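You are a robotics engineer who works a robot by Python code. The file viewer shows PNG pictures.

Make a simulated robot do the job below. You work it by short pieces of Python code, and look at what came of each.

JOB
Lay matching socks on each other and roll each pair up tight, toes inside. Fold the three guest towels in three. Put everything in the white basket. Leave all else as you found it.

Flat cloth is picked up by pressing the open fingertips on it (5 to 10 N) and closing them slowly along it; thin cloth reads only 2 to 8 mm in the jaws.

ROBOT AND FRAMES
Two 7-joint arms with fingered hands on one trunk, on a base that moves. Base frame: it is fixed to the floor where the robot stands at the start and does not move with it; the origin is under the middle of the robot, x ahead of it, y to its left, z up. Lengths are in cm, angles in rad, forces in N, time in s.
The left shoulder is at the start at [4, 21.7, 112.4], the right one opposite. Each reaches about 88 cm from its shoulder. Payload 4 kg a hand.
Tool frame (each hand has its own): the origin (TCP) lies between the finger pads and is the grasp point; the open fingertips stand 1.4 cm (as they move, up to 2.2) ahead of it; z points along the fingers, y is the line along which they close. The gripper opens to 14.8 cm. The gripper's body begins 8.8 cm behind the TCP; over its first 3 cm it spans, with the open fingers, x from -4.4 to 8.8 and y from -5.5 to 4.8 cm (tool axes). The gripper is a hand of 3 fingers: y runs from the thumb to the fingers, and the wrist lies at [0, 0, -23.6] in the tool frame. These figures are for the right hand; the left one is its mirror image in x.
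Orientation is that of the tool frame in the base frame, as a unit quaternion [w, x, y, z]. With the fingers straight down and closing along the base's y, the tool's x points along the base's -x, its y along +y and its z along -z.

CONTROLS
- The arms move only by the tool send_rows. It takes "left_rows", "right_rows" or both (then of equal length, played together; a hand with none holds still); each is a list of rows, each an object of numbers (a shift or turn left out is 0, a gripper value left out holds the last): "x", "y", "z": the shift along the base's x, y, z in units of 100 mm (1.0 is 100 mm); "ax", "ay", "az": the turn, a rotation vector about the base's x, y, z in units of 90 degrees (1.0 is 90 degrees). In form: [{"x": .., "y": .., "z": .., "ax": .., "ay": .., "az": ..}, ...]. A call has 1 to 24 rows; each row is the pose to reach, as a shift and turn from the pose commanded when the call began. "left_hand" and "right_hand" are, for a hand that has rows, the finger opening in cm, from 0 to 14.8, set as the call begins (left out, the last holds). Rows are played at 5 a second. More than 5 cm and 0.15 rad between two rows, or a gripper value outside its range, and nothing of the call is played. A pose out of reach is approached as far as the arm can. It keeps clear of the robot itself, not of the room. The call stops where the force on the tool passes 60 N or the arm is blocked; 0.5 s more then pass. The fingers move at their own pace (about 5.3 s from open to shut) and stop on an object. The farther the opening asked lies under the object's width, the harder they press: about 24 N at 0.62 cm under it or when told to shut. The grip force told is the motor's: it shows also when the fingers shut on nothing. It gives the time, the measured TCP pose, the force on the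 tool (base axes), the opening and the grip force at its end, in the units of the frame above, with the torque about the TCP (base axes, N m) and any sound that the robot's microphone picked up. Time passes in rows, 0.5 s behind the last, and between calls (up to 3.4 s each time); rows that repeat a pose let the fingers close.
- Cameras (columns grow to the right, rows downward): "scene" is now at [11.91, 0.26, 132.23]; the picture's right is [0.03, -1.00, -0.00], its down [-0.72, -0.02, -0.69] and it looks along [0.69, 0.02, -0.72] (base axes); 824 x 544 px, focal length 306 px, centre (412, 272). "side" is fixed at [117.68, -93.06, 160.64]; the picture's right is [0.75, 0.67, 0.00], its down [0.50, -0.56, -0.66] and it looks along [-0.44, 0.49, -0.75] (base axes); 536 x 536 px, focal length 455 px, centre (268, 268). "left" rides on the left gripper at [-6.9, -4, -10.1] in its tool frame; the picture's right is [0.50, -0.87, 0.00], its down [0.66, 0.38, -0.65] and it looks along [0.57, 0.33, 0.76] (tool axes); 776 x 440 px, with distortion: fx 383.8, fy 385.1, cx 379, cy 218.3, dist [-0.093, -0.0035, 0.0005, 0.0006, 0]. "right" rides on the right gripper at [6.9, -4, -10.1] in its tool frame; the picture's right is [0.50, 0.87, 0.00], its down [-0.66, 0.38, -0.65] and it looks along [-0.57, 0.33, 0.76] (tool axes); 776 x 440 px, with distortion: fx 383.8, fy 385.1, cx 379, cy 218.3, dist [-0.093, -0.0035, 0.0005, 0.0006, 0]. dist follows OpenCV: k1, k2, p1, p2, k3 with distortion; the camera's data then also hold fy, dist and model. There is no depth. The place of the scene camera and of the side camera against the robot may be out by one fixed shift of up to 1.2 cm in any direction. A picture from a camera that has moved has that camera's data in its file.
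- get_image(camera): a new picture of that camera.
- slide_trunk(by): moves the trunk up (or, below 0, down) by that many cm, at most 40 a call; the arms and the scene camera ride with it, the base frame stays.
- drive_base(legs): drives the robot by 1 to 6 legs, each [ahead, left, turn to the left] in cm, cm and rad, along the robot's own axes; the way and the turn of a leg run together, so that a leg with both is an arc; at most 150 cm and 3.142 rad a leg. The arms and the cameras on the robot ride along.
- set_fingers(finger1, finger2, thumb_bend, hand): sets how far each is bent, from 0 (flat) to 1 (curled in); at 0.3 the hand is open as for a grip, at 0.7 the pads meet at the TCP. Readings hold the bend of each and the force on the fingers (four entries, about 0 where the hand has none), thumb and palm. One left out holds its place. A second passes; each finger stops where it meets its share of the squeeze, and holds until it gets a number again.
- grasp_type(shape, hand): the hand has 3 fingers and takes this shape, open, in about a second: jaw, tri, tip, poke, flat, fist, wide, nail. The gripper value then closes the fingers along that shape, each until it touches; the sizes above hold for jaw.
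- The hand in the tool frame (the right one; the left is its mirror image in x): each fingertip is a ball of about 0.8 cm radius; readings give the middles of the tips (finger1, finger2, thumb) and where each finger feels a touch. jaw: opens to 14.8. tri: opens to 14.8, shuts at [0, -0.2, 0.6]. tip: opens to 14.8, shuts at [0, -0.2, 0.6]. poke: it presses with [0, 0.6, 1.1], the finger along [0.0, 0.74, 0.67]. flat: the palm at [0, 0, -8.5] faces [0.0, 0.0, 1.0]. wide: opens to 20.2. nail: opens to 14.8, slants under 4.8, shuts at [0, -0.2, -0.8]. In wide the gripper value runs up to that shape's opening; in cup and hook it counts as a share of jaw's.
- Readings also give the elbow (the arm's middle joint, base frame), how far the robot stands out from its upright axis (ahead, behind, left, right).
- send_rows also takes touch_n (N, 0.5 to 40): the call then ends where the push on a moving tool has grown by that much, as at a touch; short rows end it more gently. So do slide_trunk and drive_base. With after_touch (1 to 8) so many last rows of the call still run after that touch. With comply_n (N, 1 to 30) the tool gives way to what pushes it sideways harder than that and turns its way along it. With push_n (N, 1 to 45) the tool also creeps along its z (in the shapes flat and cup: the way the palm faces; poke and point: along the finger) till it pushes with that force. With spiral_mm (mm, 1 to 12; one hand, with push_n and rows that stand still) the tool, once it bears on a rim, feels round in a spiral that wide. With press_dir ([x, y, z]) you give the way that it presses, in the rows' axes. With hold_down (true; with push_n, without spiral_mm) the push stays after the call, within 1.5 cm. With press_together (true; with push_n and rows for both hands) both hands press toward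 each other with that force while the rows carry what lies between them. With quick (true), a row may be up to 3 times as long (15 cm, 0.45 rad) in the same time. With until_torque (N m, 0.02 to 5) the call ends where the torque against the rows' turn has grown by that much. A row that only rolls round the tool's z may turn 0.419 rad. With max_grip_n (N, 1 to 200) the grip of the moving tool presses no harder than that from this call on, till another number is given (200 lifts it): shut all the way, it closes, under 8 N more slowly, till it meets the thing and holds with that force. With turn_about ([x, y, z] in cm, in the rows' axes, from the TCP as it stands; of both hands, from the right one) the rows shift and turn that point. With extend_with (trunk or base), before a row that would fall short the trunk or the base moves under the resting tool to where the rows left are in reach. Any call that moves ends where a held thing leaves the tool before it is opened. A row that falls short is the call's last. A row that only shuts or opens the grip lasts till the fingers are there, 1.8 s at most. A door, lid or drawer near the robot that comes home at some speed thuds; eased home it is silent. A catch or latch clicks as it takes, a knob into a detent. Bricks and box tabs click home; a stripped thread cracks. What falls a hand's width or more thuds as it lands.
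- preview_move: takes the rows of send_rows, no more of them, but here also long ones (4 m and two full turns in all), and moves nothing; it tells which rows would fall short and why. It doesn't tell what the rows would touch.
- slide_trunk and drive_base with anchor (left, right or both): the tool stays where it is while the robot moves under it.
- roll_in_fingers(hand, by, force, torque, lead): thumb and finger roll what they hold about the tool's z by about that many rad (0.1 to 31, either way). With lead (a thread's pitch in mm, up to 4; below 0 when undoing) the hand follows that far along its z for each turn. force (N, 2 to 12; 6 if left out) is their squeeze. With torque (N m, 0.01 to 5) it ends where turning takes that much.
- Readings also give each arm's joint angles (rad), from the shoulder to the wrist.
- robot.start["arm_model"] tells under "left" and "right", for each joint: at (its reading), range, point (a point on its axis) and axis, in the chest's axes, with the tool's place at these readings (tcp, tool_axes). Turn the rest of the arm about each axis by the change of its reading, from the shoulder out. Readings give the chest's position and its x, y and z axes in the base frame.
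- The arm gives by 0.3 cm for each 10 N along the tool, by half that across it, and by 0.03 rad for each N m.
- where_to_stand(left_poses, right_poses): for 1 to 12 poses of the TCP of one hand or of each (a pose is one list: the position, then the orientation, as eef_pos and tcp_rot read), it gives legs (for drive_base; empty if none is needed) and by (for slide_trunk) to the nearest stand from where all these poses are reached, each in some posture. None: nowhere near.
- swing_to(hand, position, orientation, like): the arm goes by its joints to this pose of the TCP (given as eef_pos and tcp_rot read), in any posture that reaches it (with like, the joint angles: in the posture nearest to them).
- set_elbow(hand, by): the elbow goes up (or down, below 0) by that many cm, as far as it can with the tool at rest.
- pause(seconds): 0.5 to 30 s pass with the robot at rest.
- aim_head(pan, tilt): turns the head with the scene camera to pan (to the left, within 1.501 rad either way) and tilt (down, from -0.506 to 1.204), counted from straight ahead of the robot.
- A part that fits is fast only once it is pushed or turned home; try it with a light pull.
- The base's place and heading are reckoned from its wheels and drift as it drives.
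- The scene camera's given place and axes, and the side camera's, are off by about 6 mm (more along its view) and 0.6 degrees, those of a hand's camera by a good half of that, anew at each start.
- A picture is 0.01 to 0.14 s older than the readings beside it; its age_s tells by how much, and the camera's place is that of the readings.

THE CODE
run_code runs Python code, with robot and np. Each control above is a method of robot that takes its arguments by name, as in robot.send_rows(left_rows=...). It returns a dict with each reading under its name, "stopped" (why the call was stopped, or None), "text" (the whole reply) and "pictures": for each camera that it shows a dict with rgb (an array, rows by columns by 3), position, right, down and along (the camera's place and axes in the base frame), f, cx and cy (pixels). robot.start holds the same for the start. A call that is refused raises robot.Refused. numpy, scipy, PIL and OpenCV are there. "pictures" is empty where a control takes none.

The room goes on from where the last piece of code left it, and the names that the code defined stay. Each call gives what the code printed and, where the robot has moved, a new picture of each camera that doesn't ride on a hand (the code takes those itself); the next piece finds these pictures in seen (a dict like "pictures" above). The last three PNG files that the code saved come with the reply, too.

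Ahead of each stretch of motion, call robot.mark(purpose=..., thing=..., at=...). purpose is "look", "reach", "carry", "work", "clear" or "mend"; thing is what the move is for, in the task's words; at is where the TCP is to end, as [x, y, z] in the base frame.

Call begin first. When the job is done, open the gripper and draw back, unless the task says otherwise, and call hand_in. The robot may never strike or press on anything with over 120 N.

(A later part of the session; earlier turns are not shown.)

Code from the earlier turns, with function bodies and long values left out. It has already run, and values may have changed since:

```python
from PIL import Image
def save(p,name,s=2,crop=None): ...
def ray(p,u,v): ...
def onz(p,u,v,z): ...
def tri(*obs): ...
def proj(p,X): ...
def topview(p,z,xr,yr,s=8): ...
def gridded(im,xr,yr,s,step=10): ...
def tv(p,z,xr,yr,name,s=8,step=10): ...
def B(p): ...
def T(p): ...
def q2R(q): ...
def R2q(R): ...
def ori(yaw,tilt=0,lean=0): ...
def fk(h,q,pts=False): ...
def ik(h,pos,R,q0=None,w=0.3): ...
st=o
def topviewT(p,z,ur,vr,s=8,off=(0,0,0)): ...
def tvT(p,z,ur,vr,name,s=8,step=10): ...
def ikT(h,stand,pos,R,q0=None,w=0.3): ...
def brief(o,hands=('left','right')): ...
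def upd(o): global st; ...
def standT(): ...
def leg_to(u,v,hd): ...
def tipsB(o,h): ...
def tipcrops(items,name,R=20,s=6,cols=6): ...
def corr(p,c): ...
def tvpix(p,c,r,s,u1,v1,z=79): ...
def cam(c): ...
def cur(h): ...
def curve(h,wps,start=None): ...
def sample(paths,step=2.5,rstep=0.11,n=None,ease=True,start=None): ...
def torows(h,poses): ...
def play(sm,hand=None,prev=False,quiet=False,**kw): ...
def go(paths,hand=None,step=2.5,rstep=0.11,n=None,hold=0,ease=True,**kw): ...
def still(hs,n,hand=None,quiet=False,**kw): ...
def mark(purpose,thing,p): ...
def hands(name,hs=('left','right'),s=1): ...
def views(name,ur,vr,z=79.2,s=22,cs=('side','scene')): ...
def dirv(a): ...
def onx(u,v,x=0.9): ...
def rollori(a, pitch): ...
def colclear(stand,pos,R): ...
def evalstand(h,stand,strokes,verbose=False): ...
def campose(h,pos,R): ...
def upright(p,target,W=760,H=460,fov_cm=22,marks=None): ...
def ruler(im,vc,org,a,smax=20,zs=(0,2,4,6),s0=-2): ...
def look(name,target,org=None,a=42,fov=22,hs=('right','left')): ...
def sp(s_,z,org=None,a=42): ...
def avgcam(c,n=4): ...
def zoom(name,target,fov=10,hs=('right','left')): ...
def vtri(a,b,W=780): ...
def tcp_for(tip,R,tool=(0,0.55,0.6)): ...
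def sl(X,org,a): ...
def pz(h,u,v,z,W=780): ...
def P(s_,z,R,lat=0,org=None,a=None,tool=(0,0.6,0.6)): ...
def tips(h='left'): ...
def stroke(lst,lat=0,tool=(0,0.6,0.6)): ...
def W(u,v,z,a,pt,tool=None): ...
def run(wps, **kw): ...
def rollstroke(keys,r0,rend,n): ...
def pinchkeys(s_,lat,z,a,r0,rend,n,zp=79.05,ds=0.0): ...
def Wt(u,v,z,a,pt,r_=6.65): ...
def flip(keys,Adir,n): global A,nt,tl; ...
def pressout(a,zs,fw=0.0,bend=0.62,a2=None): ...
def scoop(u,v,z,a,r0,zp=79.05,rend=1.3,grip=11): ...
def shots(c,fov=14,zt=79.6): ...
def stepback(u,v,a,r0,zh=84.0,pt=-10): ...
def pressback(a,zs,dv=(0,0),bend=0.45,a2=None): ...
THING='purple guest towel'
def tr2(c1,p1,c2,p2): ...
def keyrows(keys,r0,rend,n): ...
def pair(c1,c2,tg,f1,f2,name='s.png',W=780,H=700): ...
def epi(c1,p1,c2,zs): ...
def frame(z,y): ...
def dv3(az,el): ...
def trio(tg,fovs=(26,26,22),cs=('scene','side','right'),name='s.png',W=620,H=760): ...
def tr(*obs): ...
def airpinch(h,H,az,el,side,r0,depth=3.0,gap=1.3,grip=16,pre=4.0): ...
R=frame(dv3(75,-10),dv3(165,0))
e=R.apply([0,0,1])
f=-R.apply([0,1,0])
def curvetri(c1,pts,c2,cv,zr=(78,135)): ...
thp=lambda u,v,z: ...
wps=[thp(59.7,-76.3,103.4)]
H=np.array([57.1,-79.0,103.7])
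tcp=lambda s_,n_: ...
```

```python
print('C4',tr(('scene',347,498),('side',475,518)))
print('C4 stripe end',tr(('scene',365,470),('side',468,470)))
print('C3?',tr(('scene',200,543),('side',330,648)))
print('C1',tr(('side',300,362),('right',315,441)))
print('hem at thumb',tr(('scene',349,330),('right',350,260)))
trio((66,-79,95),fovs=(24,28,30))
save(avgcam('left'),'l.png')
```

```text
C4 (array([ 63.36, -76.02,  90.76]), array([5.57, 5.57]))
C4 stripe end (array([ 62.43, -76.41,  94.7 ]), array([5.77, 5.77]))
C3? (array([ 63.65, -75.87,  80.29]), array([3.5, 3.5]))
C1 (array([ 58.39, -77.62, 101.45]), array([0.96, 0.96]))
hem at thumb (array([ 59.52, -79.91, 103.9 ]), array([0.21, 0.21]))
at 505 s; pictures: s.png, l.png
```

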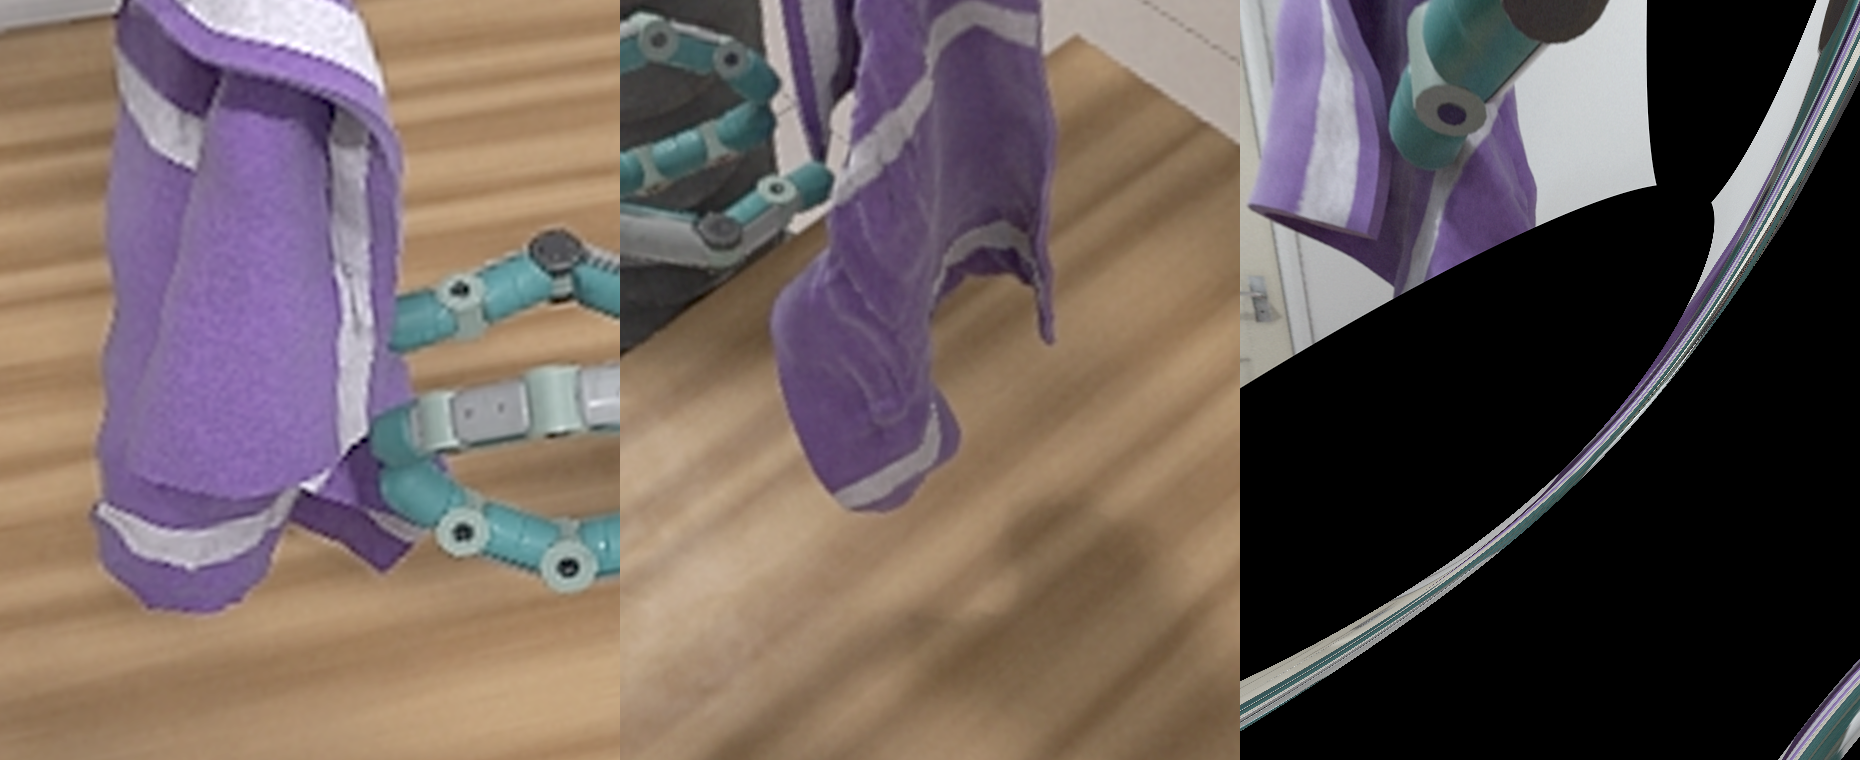

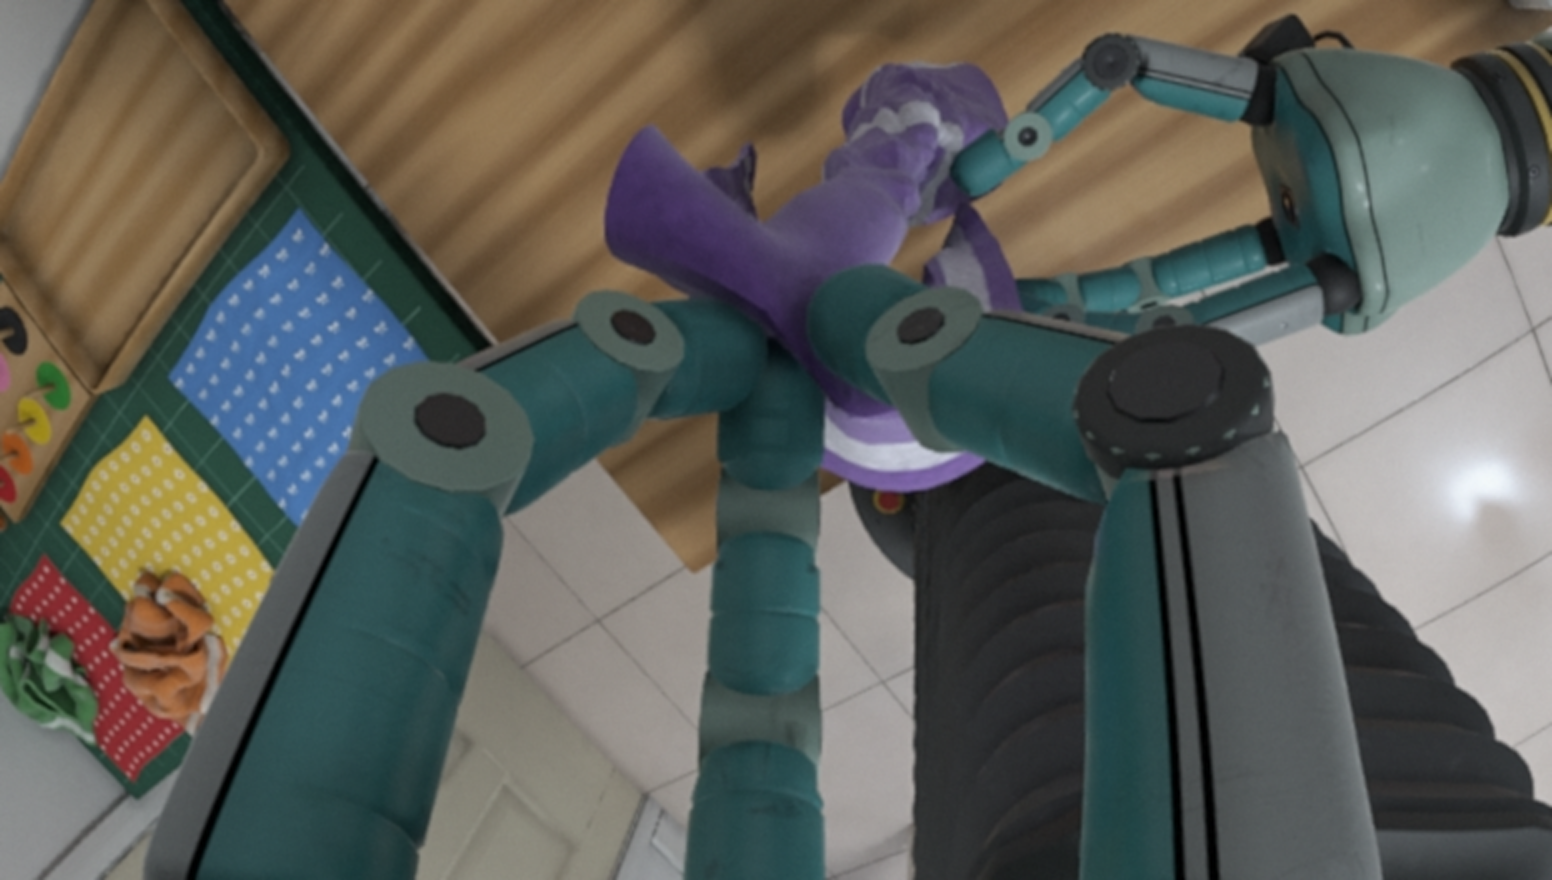

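```python
print(epi('side',(428,343),'scene',(98,95,92,89)))
p_,_=cur('right');pl0,Rl0=cur('left')
Rr=frame(dv3(82,-8),dv3(172,0))
paths={'left':[(pl0+[0,0,0.5],Rl0),(np.array([60,-73,126.]),ori(32,22,170))],'right':[(p_-e*7,R),(np.array([55.5,-91,100.]),Rr)]}
r=go(paths,step=1.5,rstep=0.08,prev=True)
if 'every row is in reach' in r['text']:
    mark('mend',THING,paths['right'][-1][0])
    go(paths,step=1.5,rstep=0.08)
```

```text
[(98, array([ 69.7, -75.4,  98. ]), array([195., 276.])), (95, array([ 68.3, -73.7,  95. ]), array([163., 364.])), (92, array([ 66.8, -71.9,  92. ]), array([132., 449.])), (89, array([ 65.4, -70.1,  89. ]), array([102., 531.]))]
17 rows; every row is in reach
left fingertips at the last pose, as now bent (base frame): [[72.9, -61.1, 125.7], [72.0, -60.8, 125.2], [71.0, -62.2, 125.0]]
right fingertips at the last pose, as now bent (base frame): [[70.5, -78.9, 98.9], [70.5, -78.7, 100.9], [75.8, -78.6, 99.9]]
t 509.1 stopped: None
  left T [ 59.95 -72.98 125.98] F [-0.1, -0.8, -0.6] w 1.05 gf 16.5 bend [0.72, 0.72, 0.63] ff [0.0, 0.0, 0.1, 0.0, 0.0, 0.1] q [ 2.54  0.8  -1.84  2.13 -1.87  2.09 -1.39]
  right T [ 55.56 -91.06 100.07] F [2.0, 0.1, -2.8] w 3.88 gf 0.0 bend [0.68, 0.68, 0.49] ff [0.0, 0.1, 0.0, 0.0, 0.0, 0.0] q [ 1.07  0.25 -1.16  1.05 -1.21  1.69 -0.52]
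at 509 s; pictures: scene, side
```

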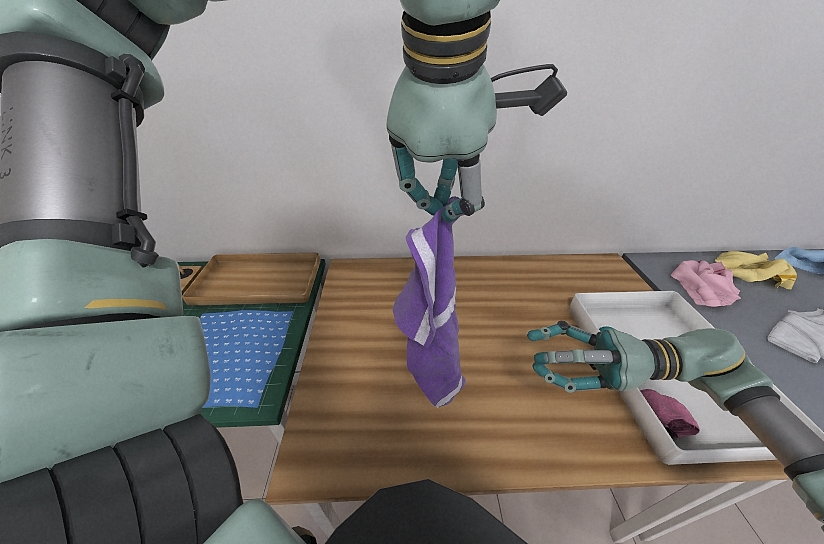

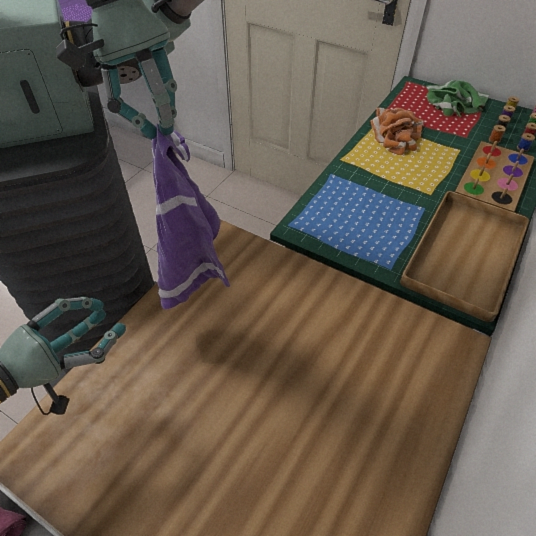

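```python
trio((60,-76,100),fovs=(30,34,30))
save(avgcam('left'),'l.png')
```

```text
at 512 s; pictures: s.png, l.png
```

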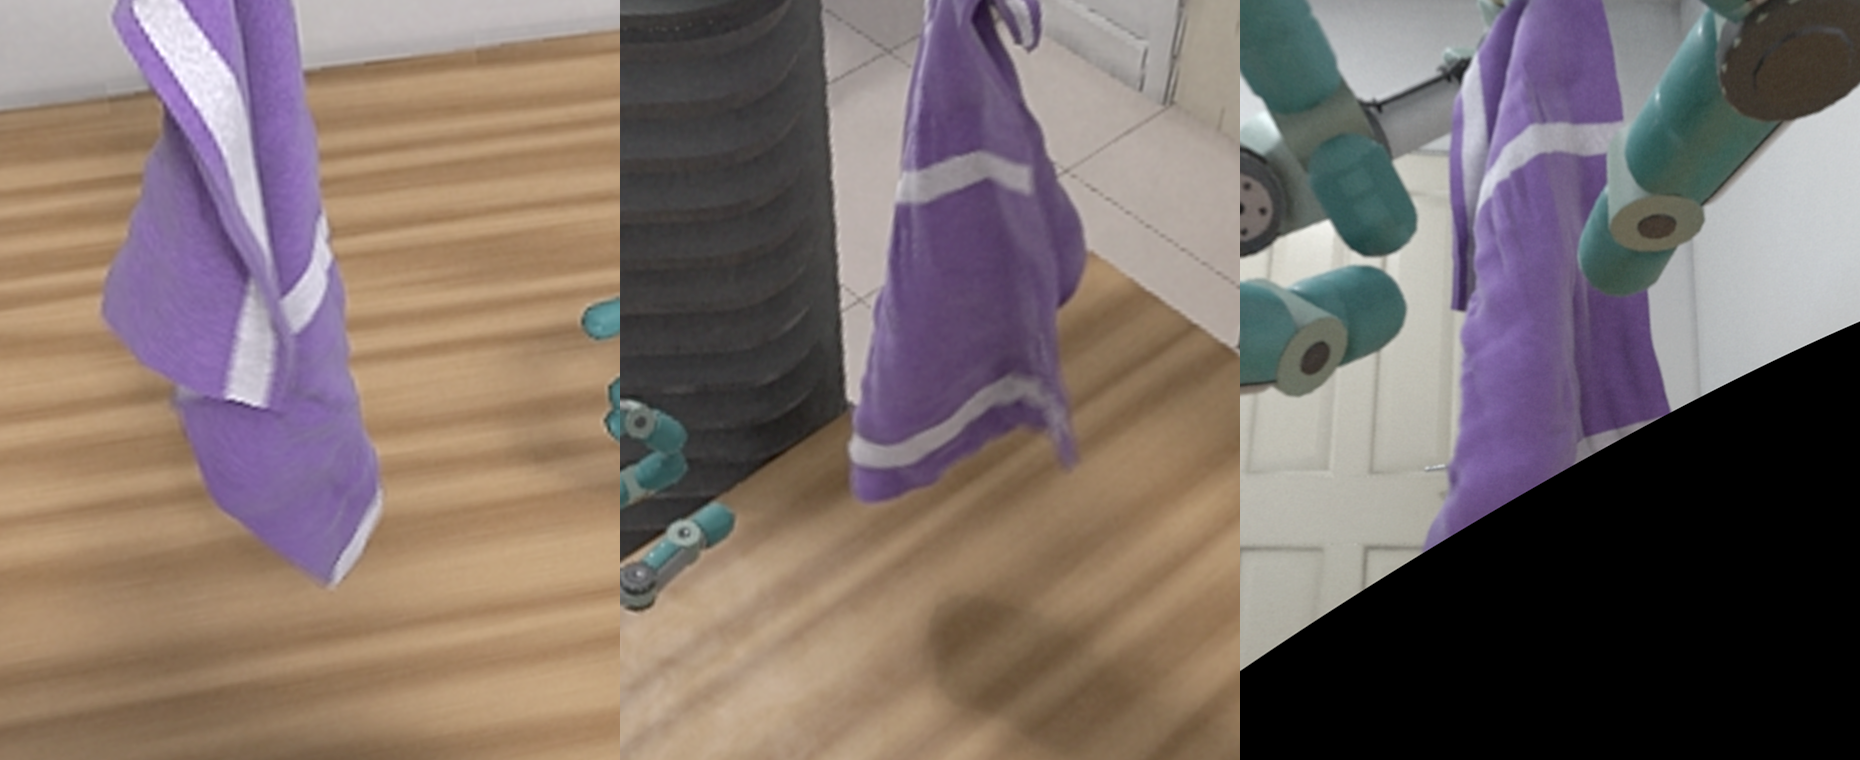

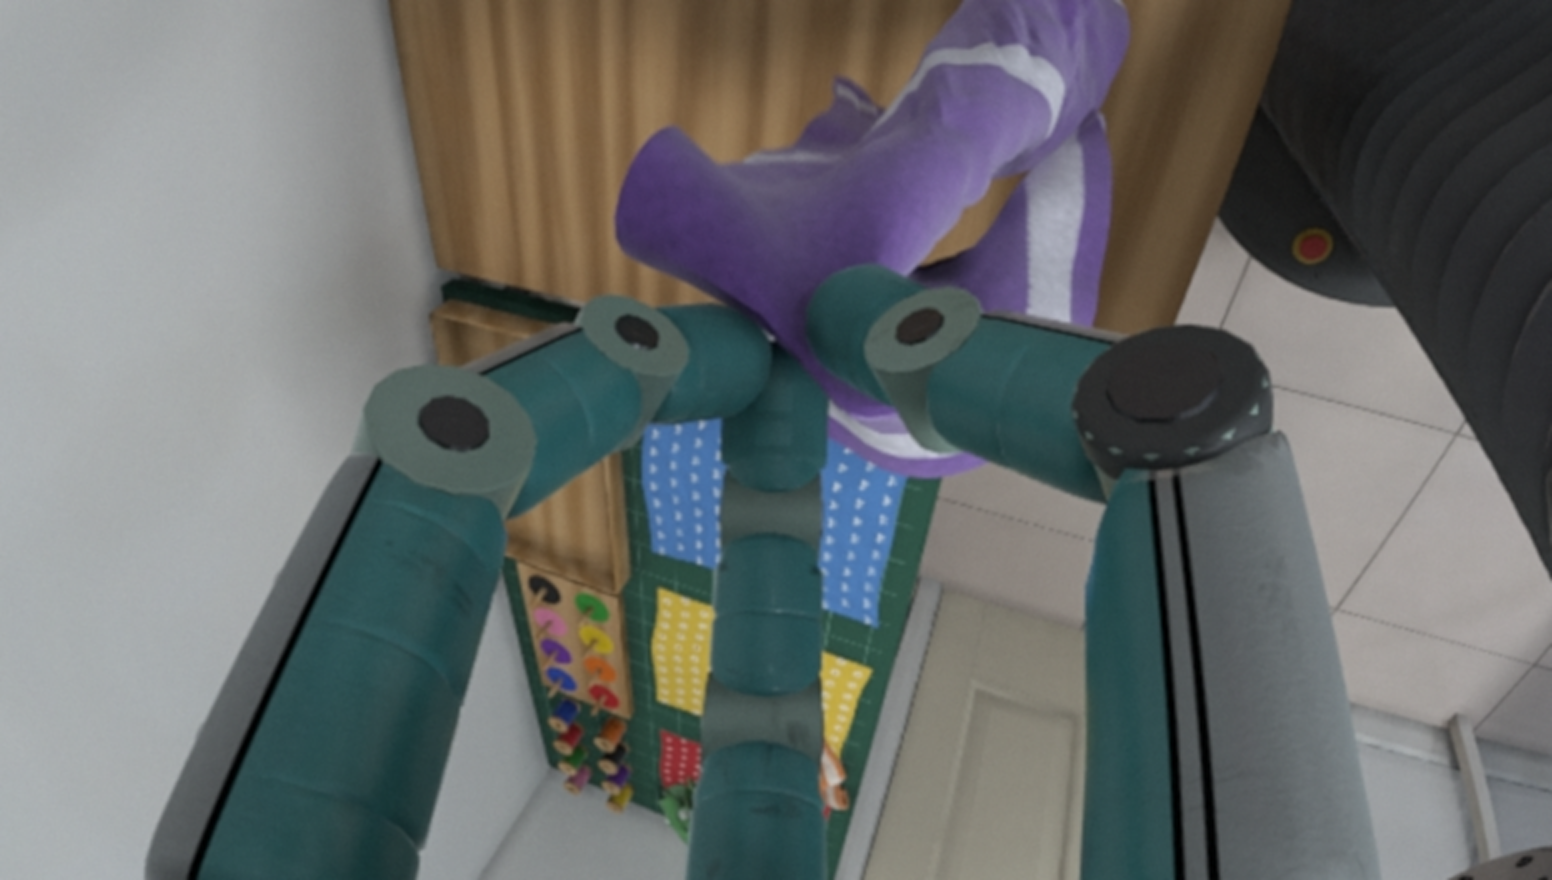

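```python
trio((62,-75,98),fovs=(30,30,26),cs=('scene','side','left'))
```

```text
at 514 s; pictures: s.png
```

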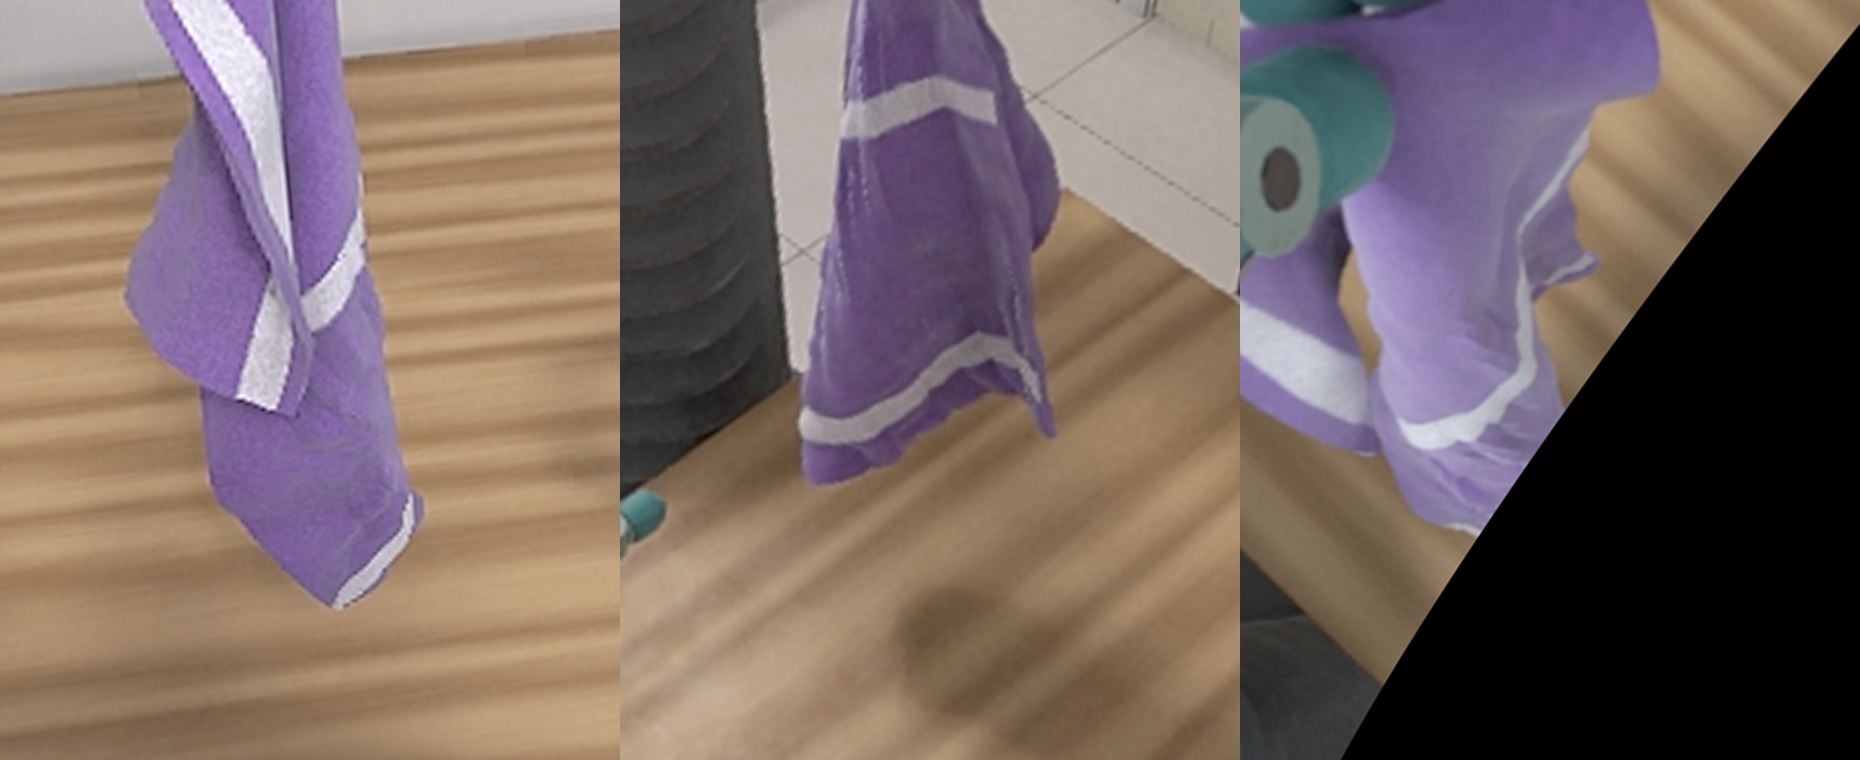

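```python
print('C4',tr(('side',434,436),('left',360,265)))
print('hem fold',tr(('side',185,480),('scene',424,515)))
print('stripe at fold',tr(('side',183,425),('scene',412,498)))
print('C3',epi('scene',(337,610),'side',(92,89,86,83)))
print('stripe back',curvetri('side',[(360,345),(300,385),(240,425)],'left',[(355,262),(330,272),(295,292)]))
print('C1',tr(('scene',295,415),('left',135,452)))
```

```text
C4 (array([ 67.76, -72.71,  96.62]), array([0.32, 0.32]))
hem fold (array([ 57.9 , -80.11,  90.79]), array([0.11, 0.11]))
stripe at fold (array([ 57.09, -79.18,  93.82]), array([0., 0.]))
C3 [(92, array([ 52.7, -74.6,  92. ]), array([195., 354.])), (89, array([ 54.2, -75. ,  89. ]), array([211., 409.])), (86, array([ 55.8, -75.3,  86. ]), array([227., 462.])), (83, array([ 57.3, -75.7,  83. ]), array([243., 513.]))]
stripe back [([63.5, -73.2, 100.3], 20.0), ([62.0, -75.7, 98.2], 101.4), ([60.3, -78.2, 95.8], 178.7)]
C1 (array([ 55.18, -73.11, 104.61]), array([0.02, 0.02]))
at 514 s; pictures: none, as the robot has not moved
```

```python
L=[(np.array([58.5,-79,121.]),ori(10,18,170)),(np.array([58,-82,115.]),ori(-3,15,170)),(np.array([60,-73,104.]),ori(-5,12,150)),(np.array([63,-62,93.]),ori(-5,12,110)),(np.array([66,-51,85.5]),ori(-5,15,85))]
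Rw=[(np.array([51,-99,102.]),frame(dv3(80,-25),dv3(172,0))),(np.array([49,-102,103.]),frame(dv3(78,-42),dv3(172,0))),(np.array([50,-100,101.]),frame(dv3(75,-60),dv3(172,0))),(np.array([53,-94,97.]),ori(170,15,235)),(np.array([56,-88,92.]),ori(170,6,220))]
paths={'left':L,'right':Rw}
r=go(paths,step=2.2,rstep=0.1,prev=True)
if 'every row is in reach' in r['text']:
    mark('work',THING,L[-1][0])
    go(paths,step=2.2,rstep=0.1)
    im=np.hstack([tvT(avgcam(k),78.6,(42,82),(-98,-44),None,11,5) for k in ('side','scene','right')]);Image.fromarray(im).save('v.png')
    save(avgcam('right'),'r.png')
```

```text
29 rows; every row is in reach
left fingertips at the last pose, as now bent (base frame): [[74.4, -38.6, 85.2], [73.8, -37.9, 84.8], [72.2, -38.5, 85.0]]
right fingertips at the last pose, as now bent (base frame): [[70.5, -77.2, 91.2], [70.5, -75.2, 91.4], [75.8, -76.2, 91.7]]
t 521.4 stopped: None
  left T [ 65.99 -50.97  85.52] F [0.2, -0.9, -0.3] w 1.02 gf 16.3 bend [0.72, 0.71, 0.63] ff [0.0, 0.1, 0.1, 0.0, 0.0, 0.0] q [ 1.71  1.7  -2.18  2.08 -1.97  1.12 -2.5 ]
  right T [ 55.98 -87.93  91.97] F [-1.0, -1.3, -0.7] w 3.88 gf 0.2 bend [0.68, 0.68, 0.49] ff [0.0, 0.0, 0.1, 0.0, 0.0, 0.0] q [ 1.5   0.02 -1.68  1.53 -2.14  1.61  0.53]
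at 521 s; pictures: scene, side, v.png, r.png
```

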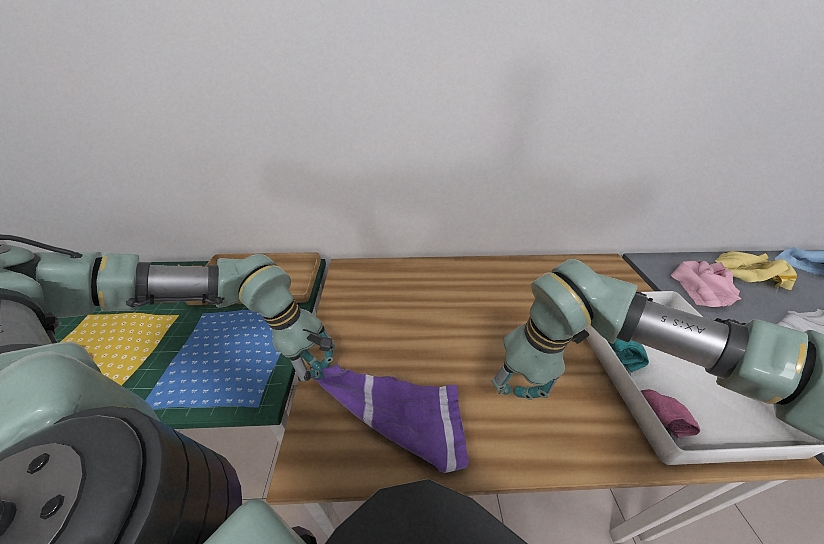

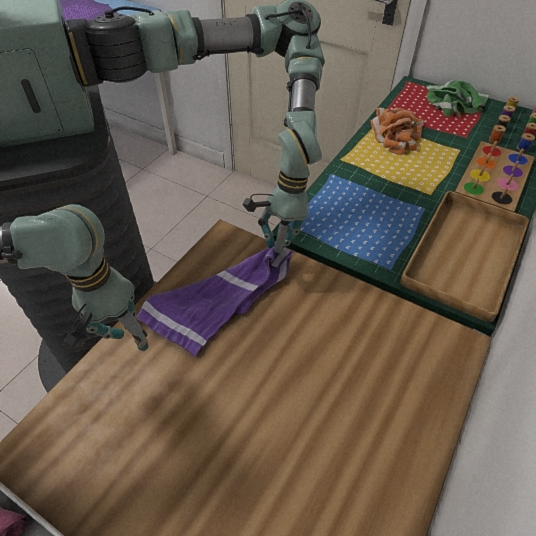

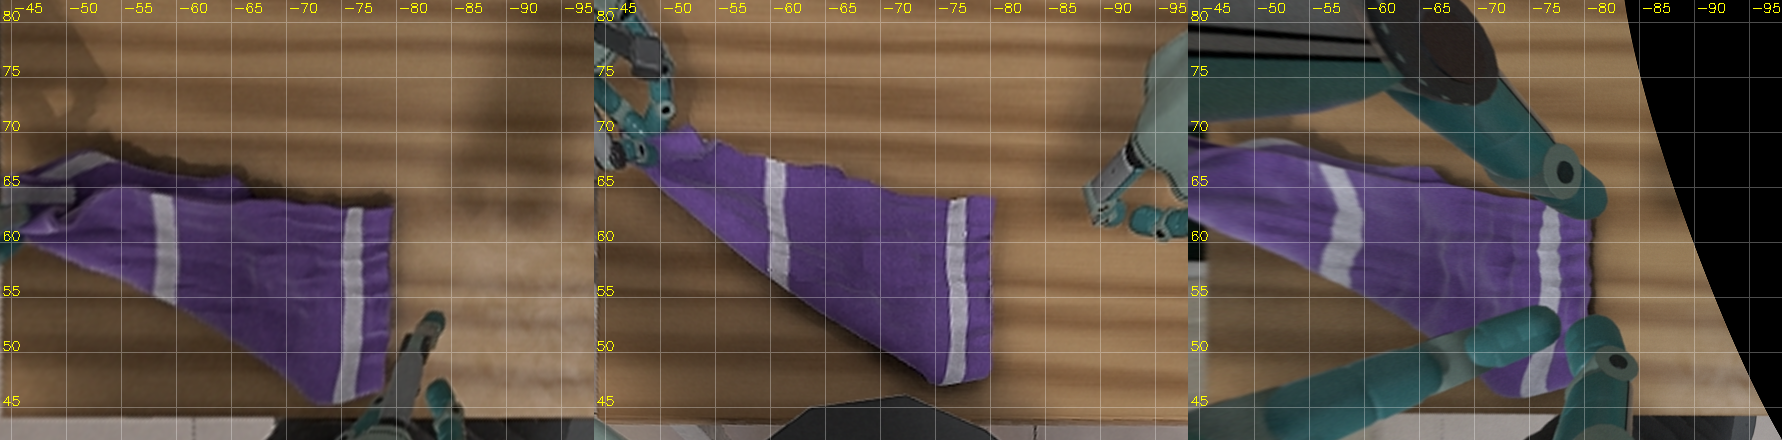

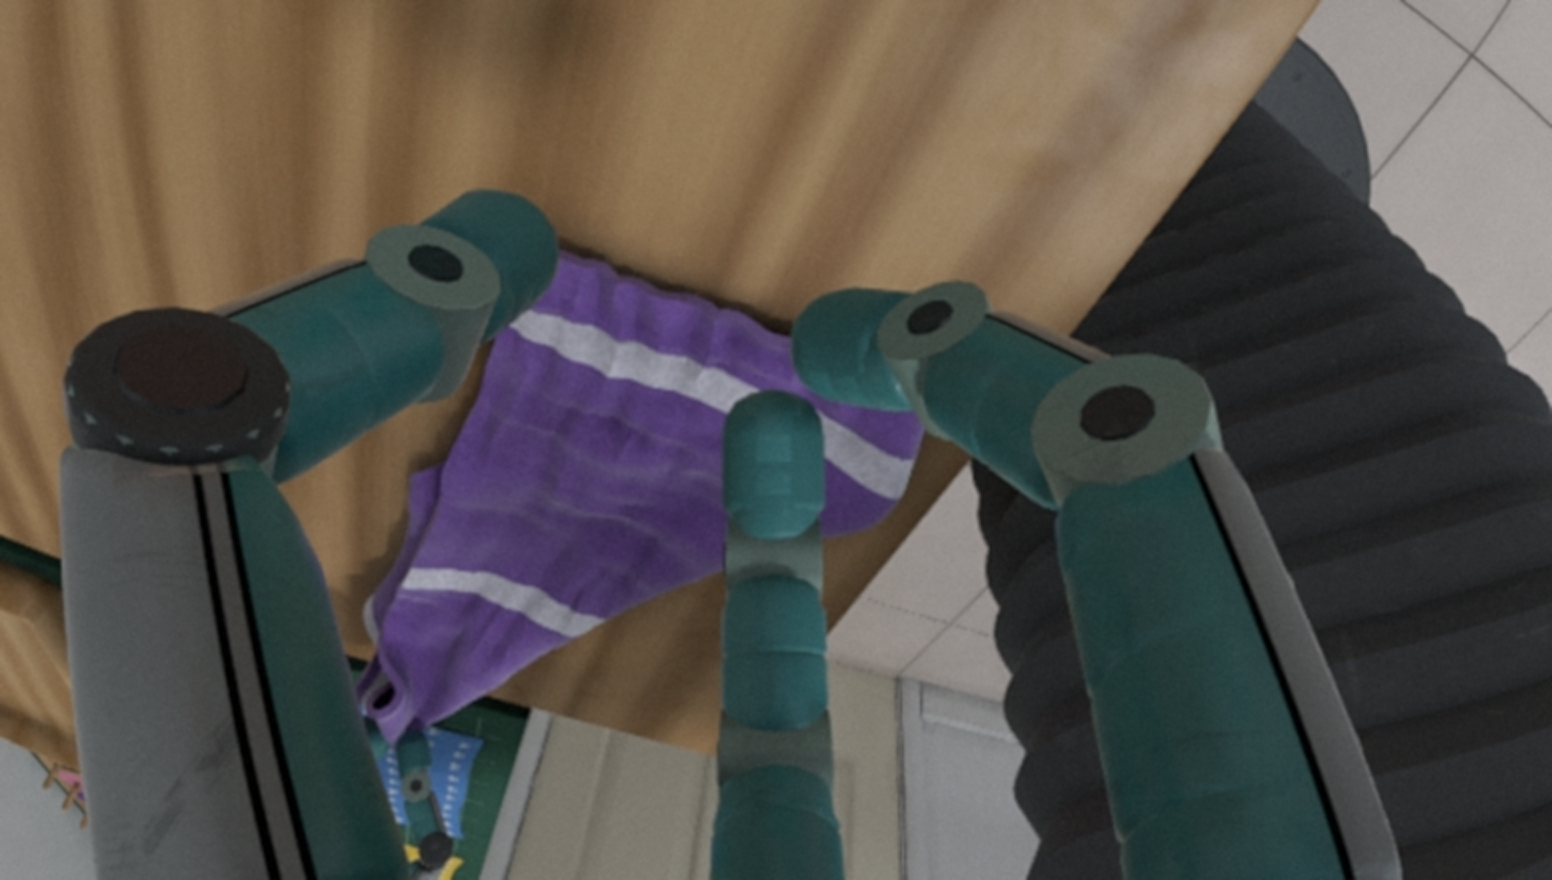

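```python
import inspect
sc=avgcam('scene'); sd=avgcam('side')
Image.fromarray(sc['rgb']).resize((1236,816),Image.LANCZOS).save('a.png')
Image.fromarray(sd['rgb']).resize((1072,1072),Image.LANCZOS).save('b.png')
a=tvT(sc,78.4,(38,90),(-100,-35),None,12,5); b=tvT(sd,78.4,(38,90),(-100,-35),None,12,5)
Image.fromarray(np.hstack([a,b])).save('c.png')
print(standT(), cur('left')[0], cur('right')[0])
```

```text
(np.float64(13.86), np.float64(-66.57), np.float64(-39.36), 122.04) [ 65.98642047 -50.96930462  85.52      ] [ 55.98398266 -87.926157    91.97      ]
at 521 s; pictures: a.png, b.png, c.png
```

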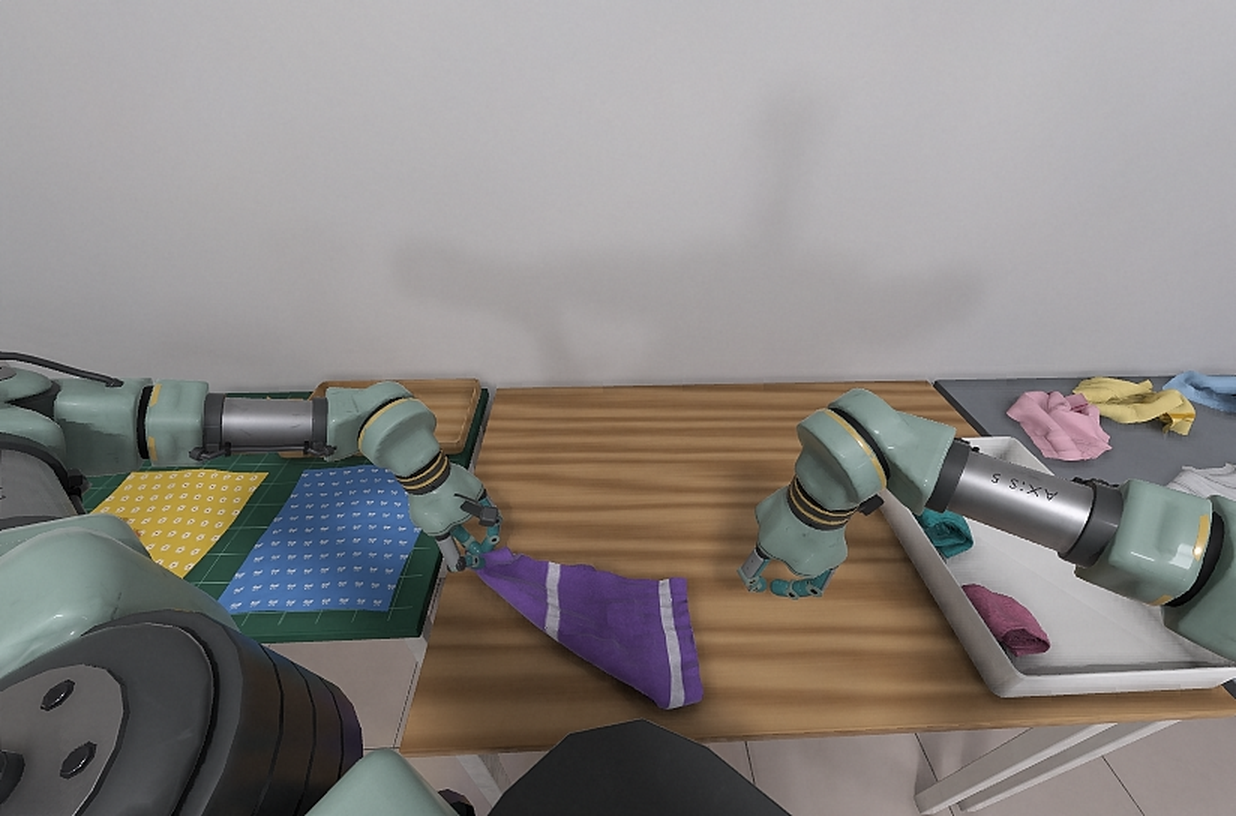

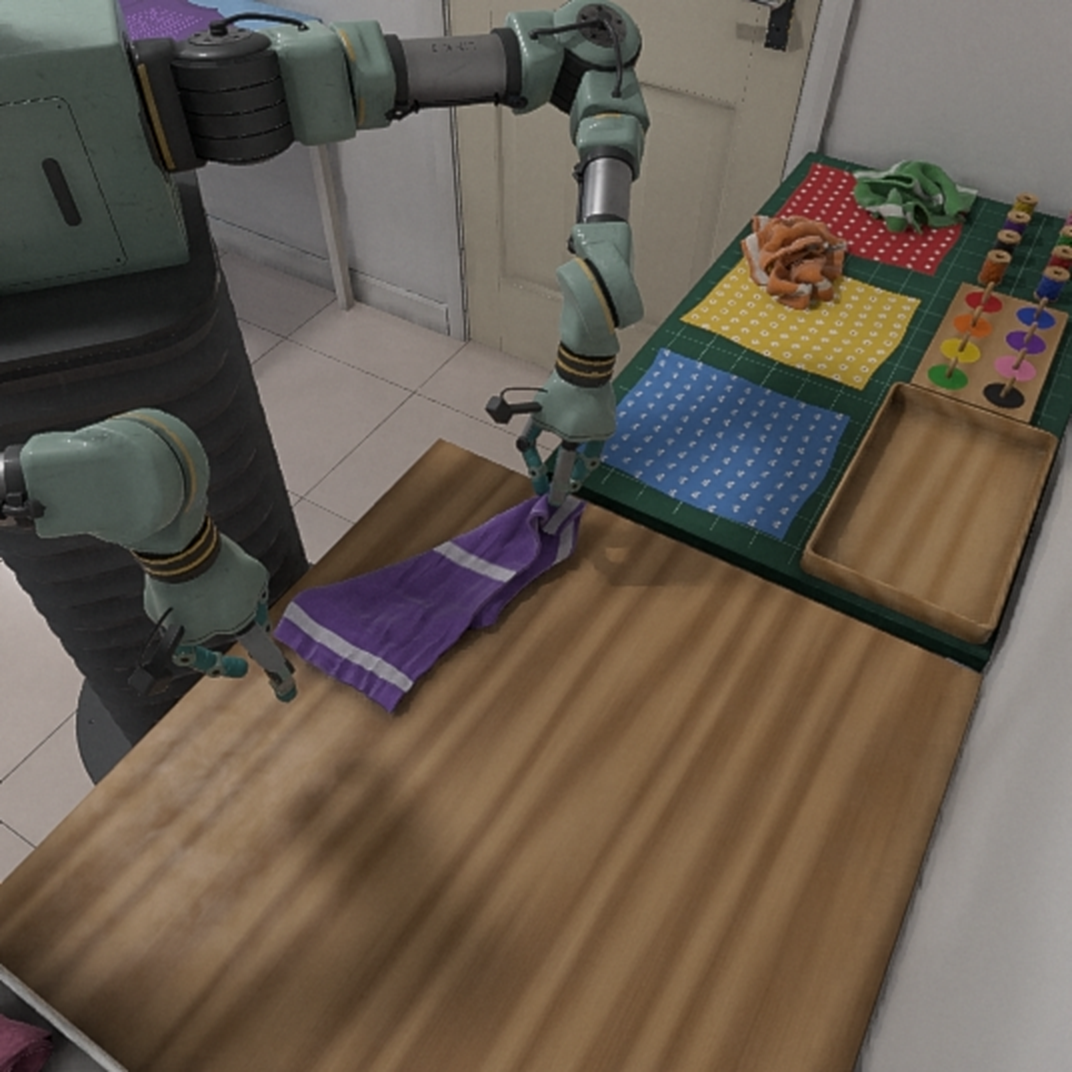

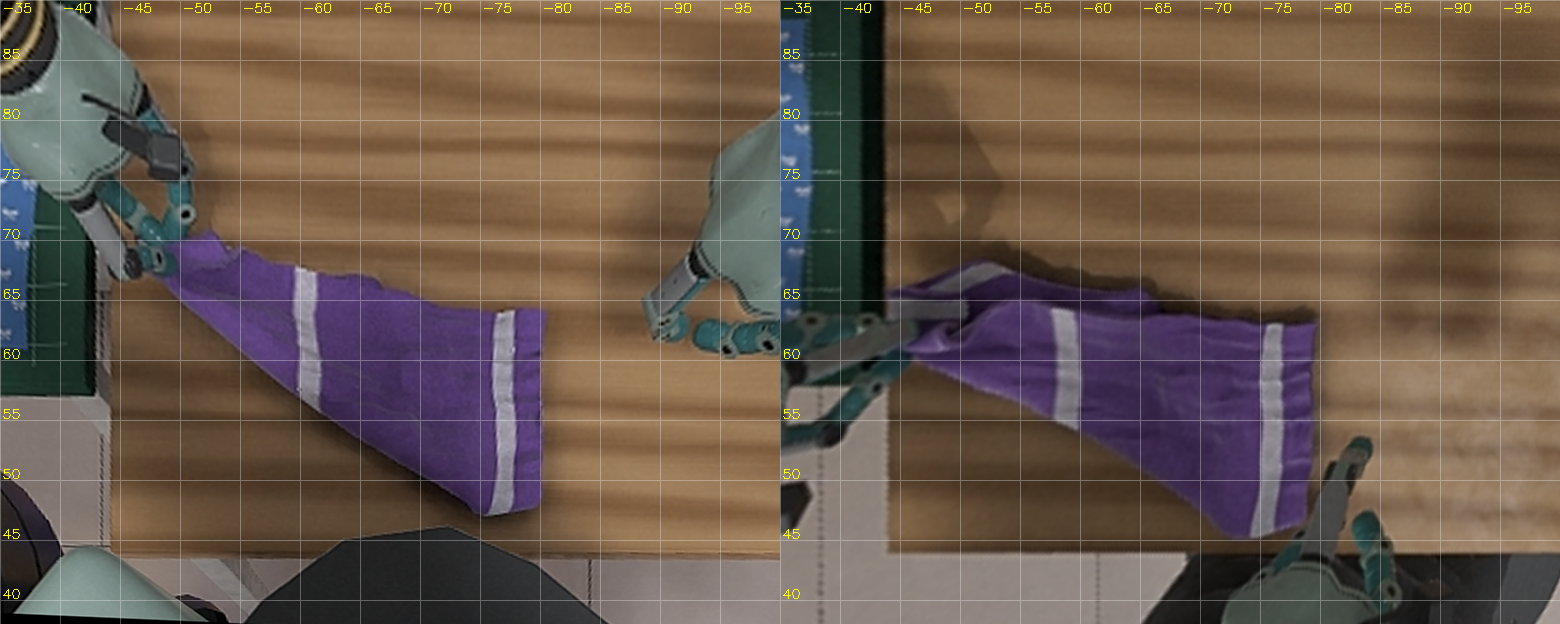

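```python
trio((61,-77,78.5),(20,20,20))
print(T(tipsB(st,'right')).round(2), st['right_bend'])
```

```text
[[ 55.19 -88.74  91.16]
 [ 55.61 -86.8   91.44]
 [ 60.67 -88.61  91.68]] [0.68, 0.68, 0.49]
at 521 s; pictures: s.png
```

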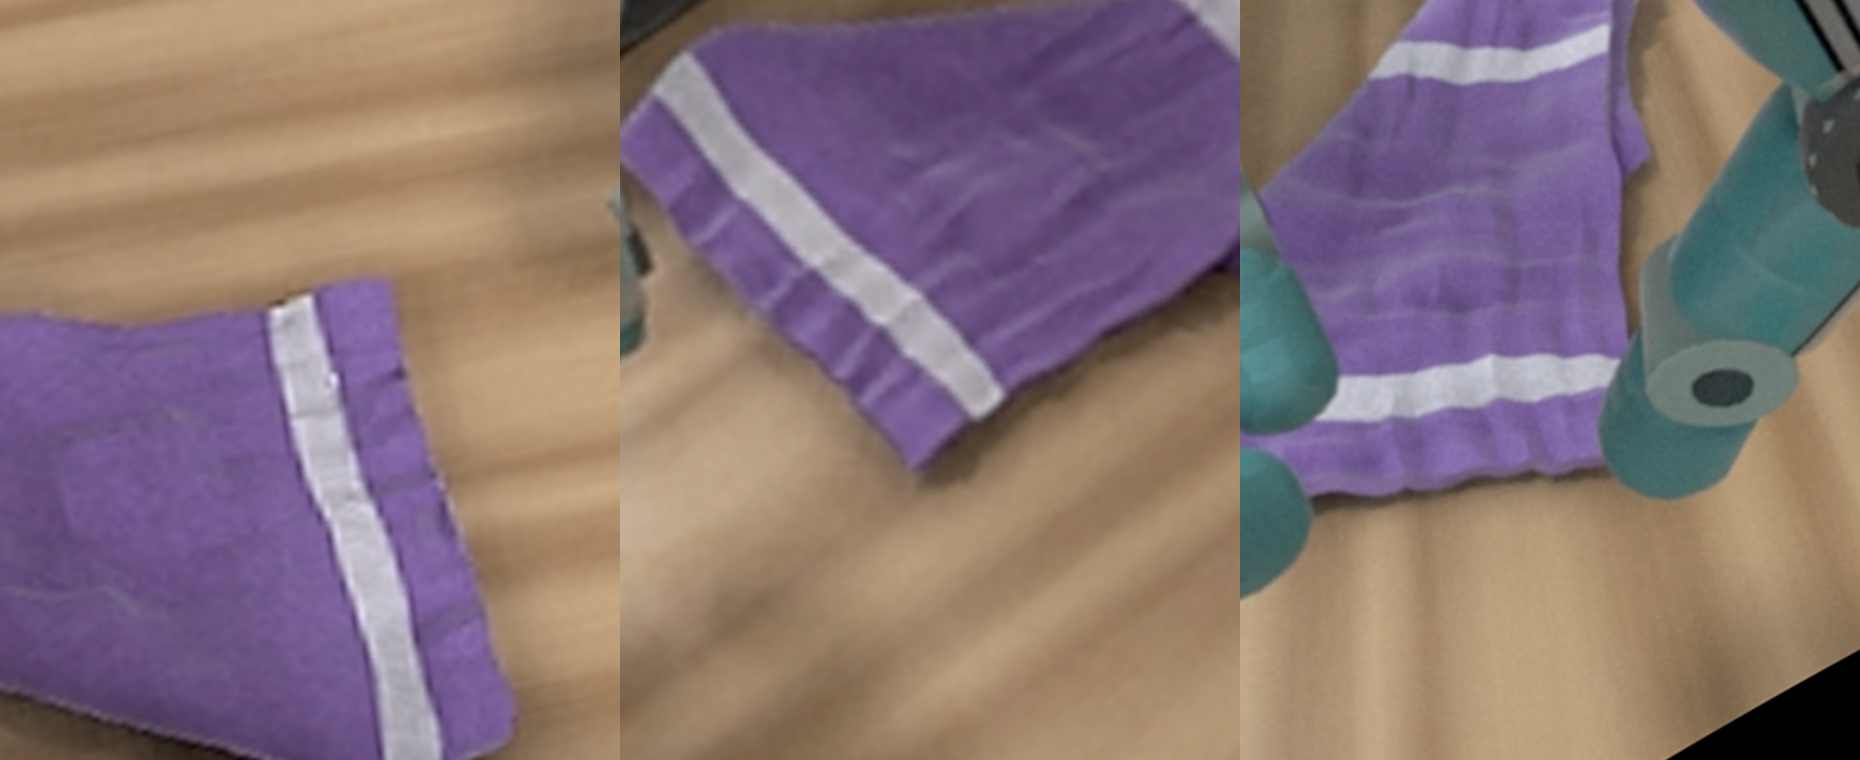

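```python
print(tr(('scene',390,279),('side',918-620,470)))
print(tr(('scene',268,311),('side',1004-620,394),('right',1622-1240,360)))
print(tr(('scene',312,295),('side',978-620,420)))
THING='purple guest towel'
Rp=ori(180,0,0)
p1=np.array([57.7,-77.6,82.0]); 
print(Rp.apply([0,.6,.6]),Rp.apply([0,-4.8,.6]))
go({'right':[(np.array([57.5,-80.0,85.0]),ori(178,2,220)),(np.array([57.7,-77.6,80.6]),Rp)]},step=1.8,prev=True)
```

```text
(array([ 63.59, -80.14,  79.47]), array([0.22, 0.22]))
(array([ 63.43, -76.25,  78.91]), array([0.15, 0.46, 0.48]))
(array([ 63.56, -77.53,  79.59]), array([0.2, 0.2]))
[-6.00000000e-01  1.33226763e-16 -6.00000000e-01] [ 4.8000000e+00 -1.0658141e-15 -6.0000000e-01]
11 rows; every row is in reach
right fingertips at the last pose, as now bent (base frame): [[70.5, -66.9, 80.0], [70.2, -65.0, 80.0], [75.5, -65.0, 80.0]]
at 521 s; pictures: scene, side
```

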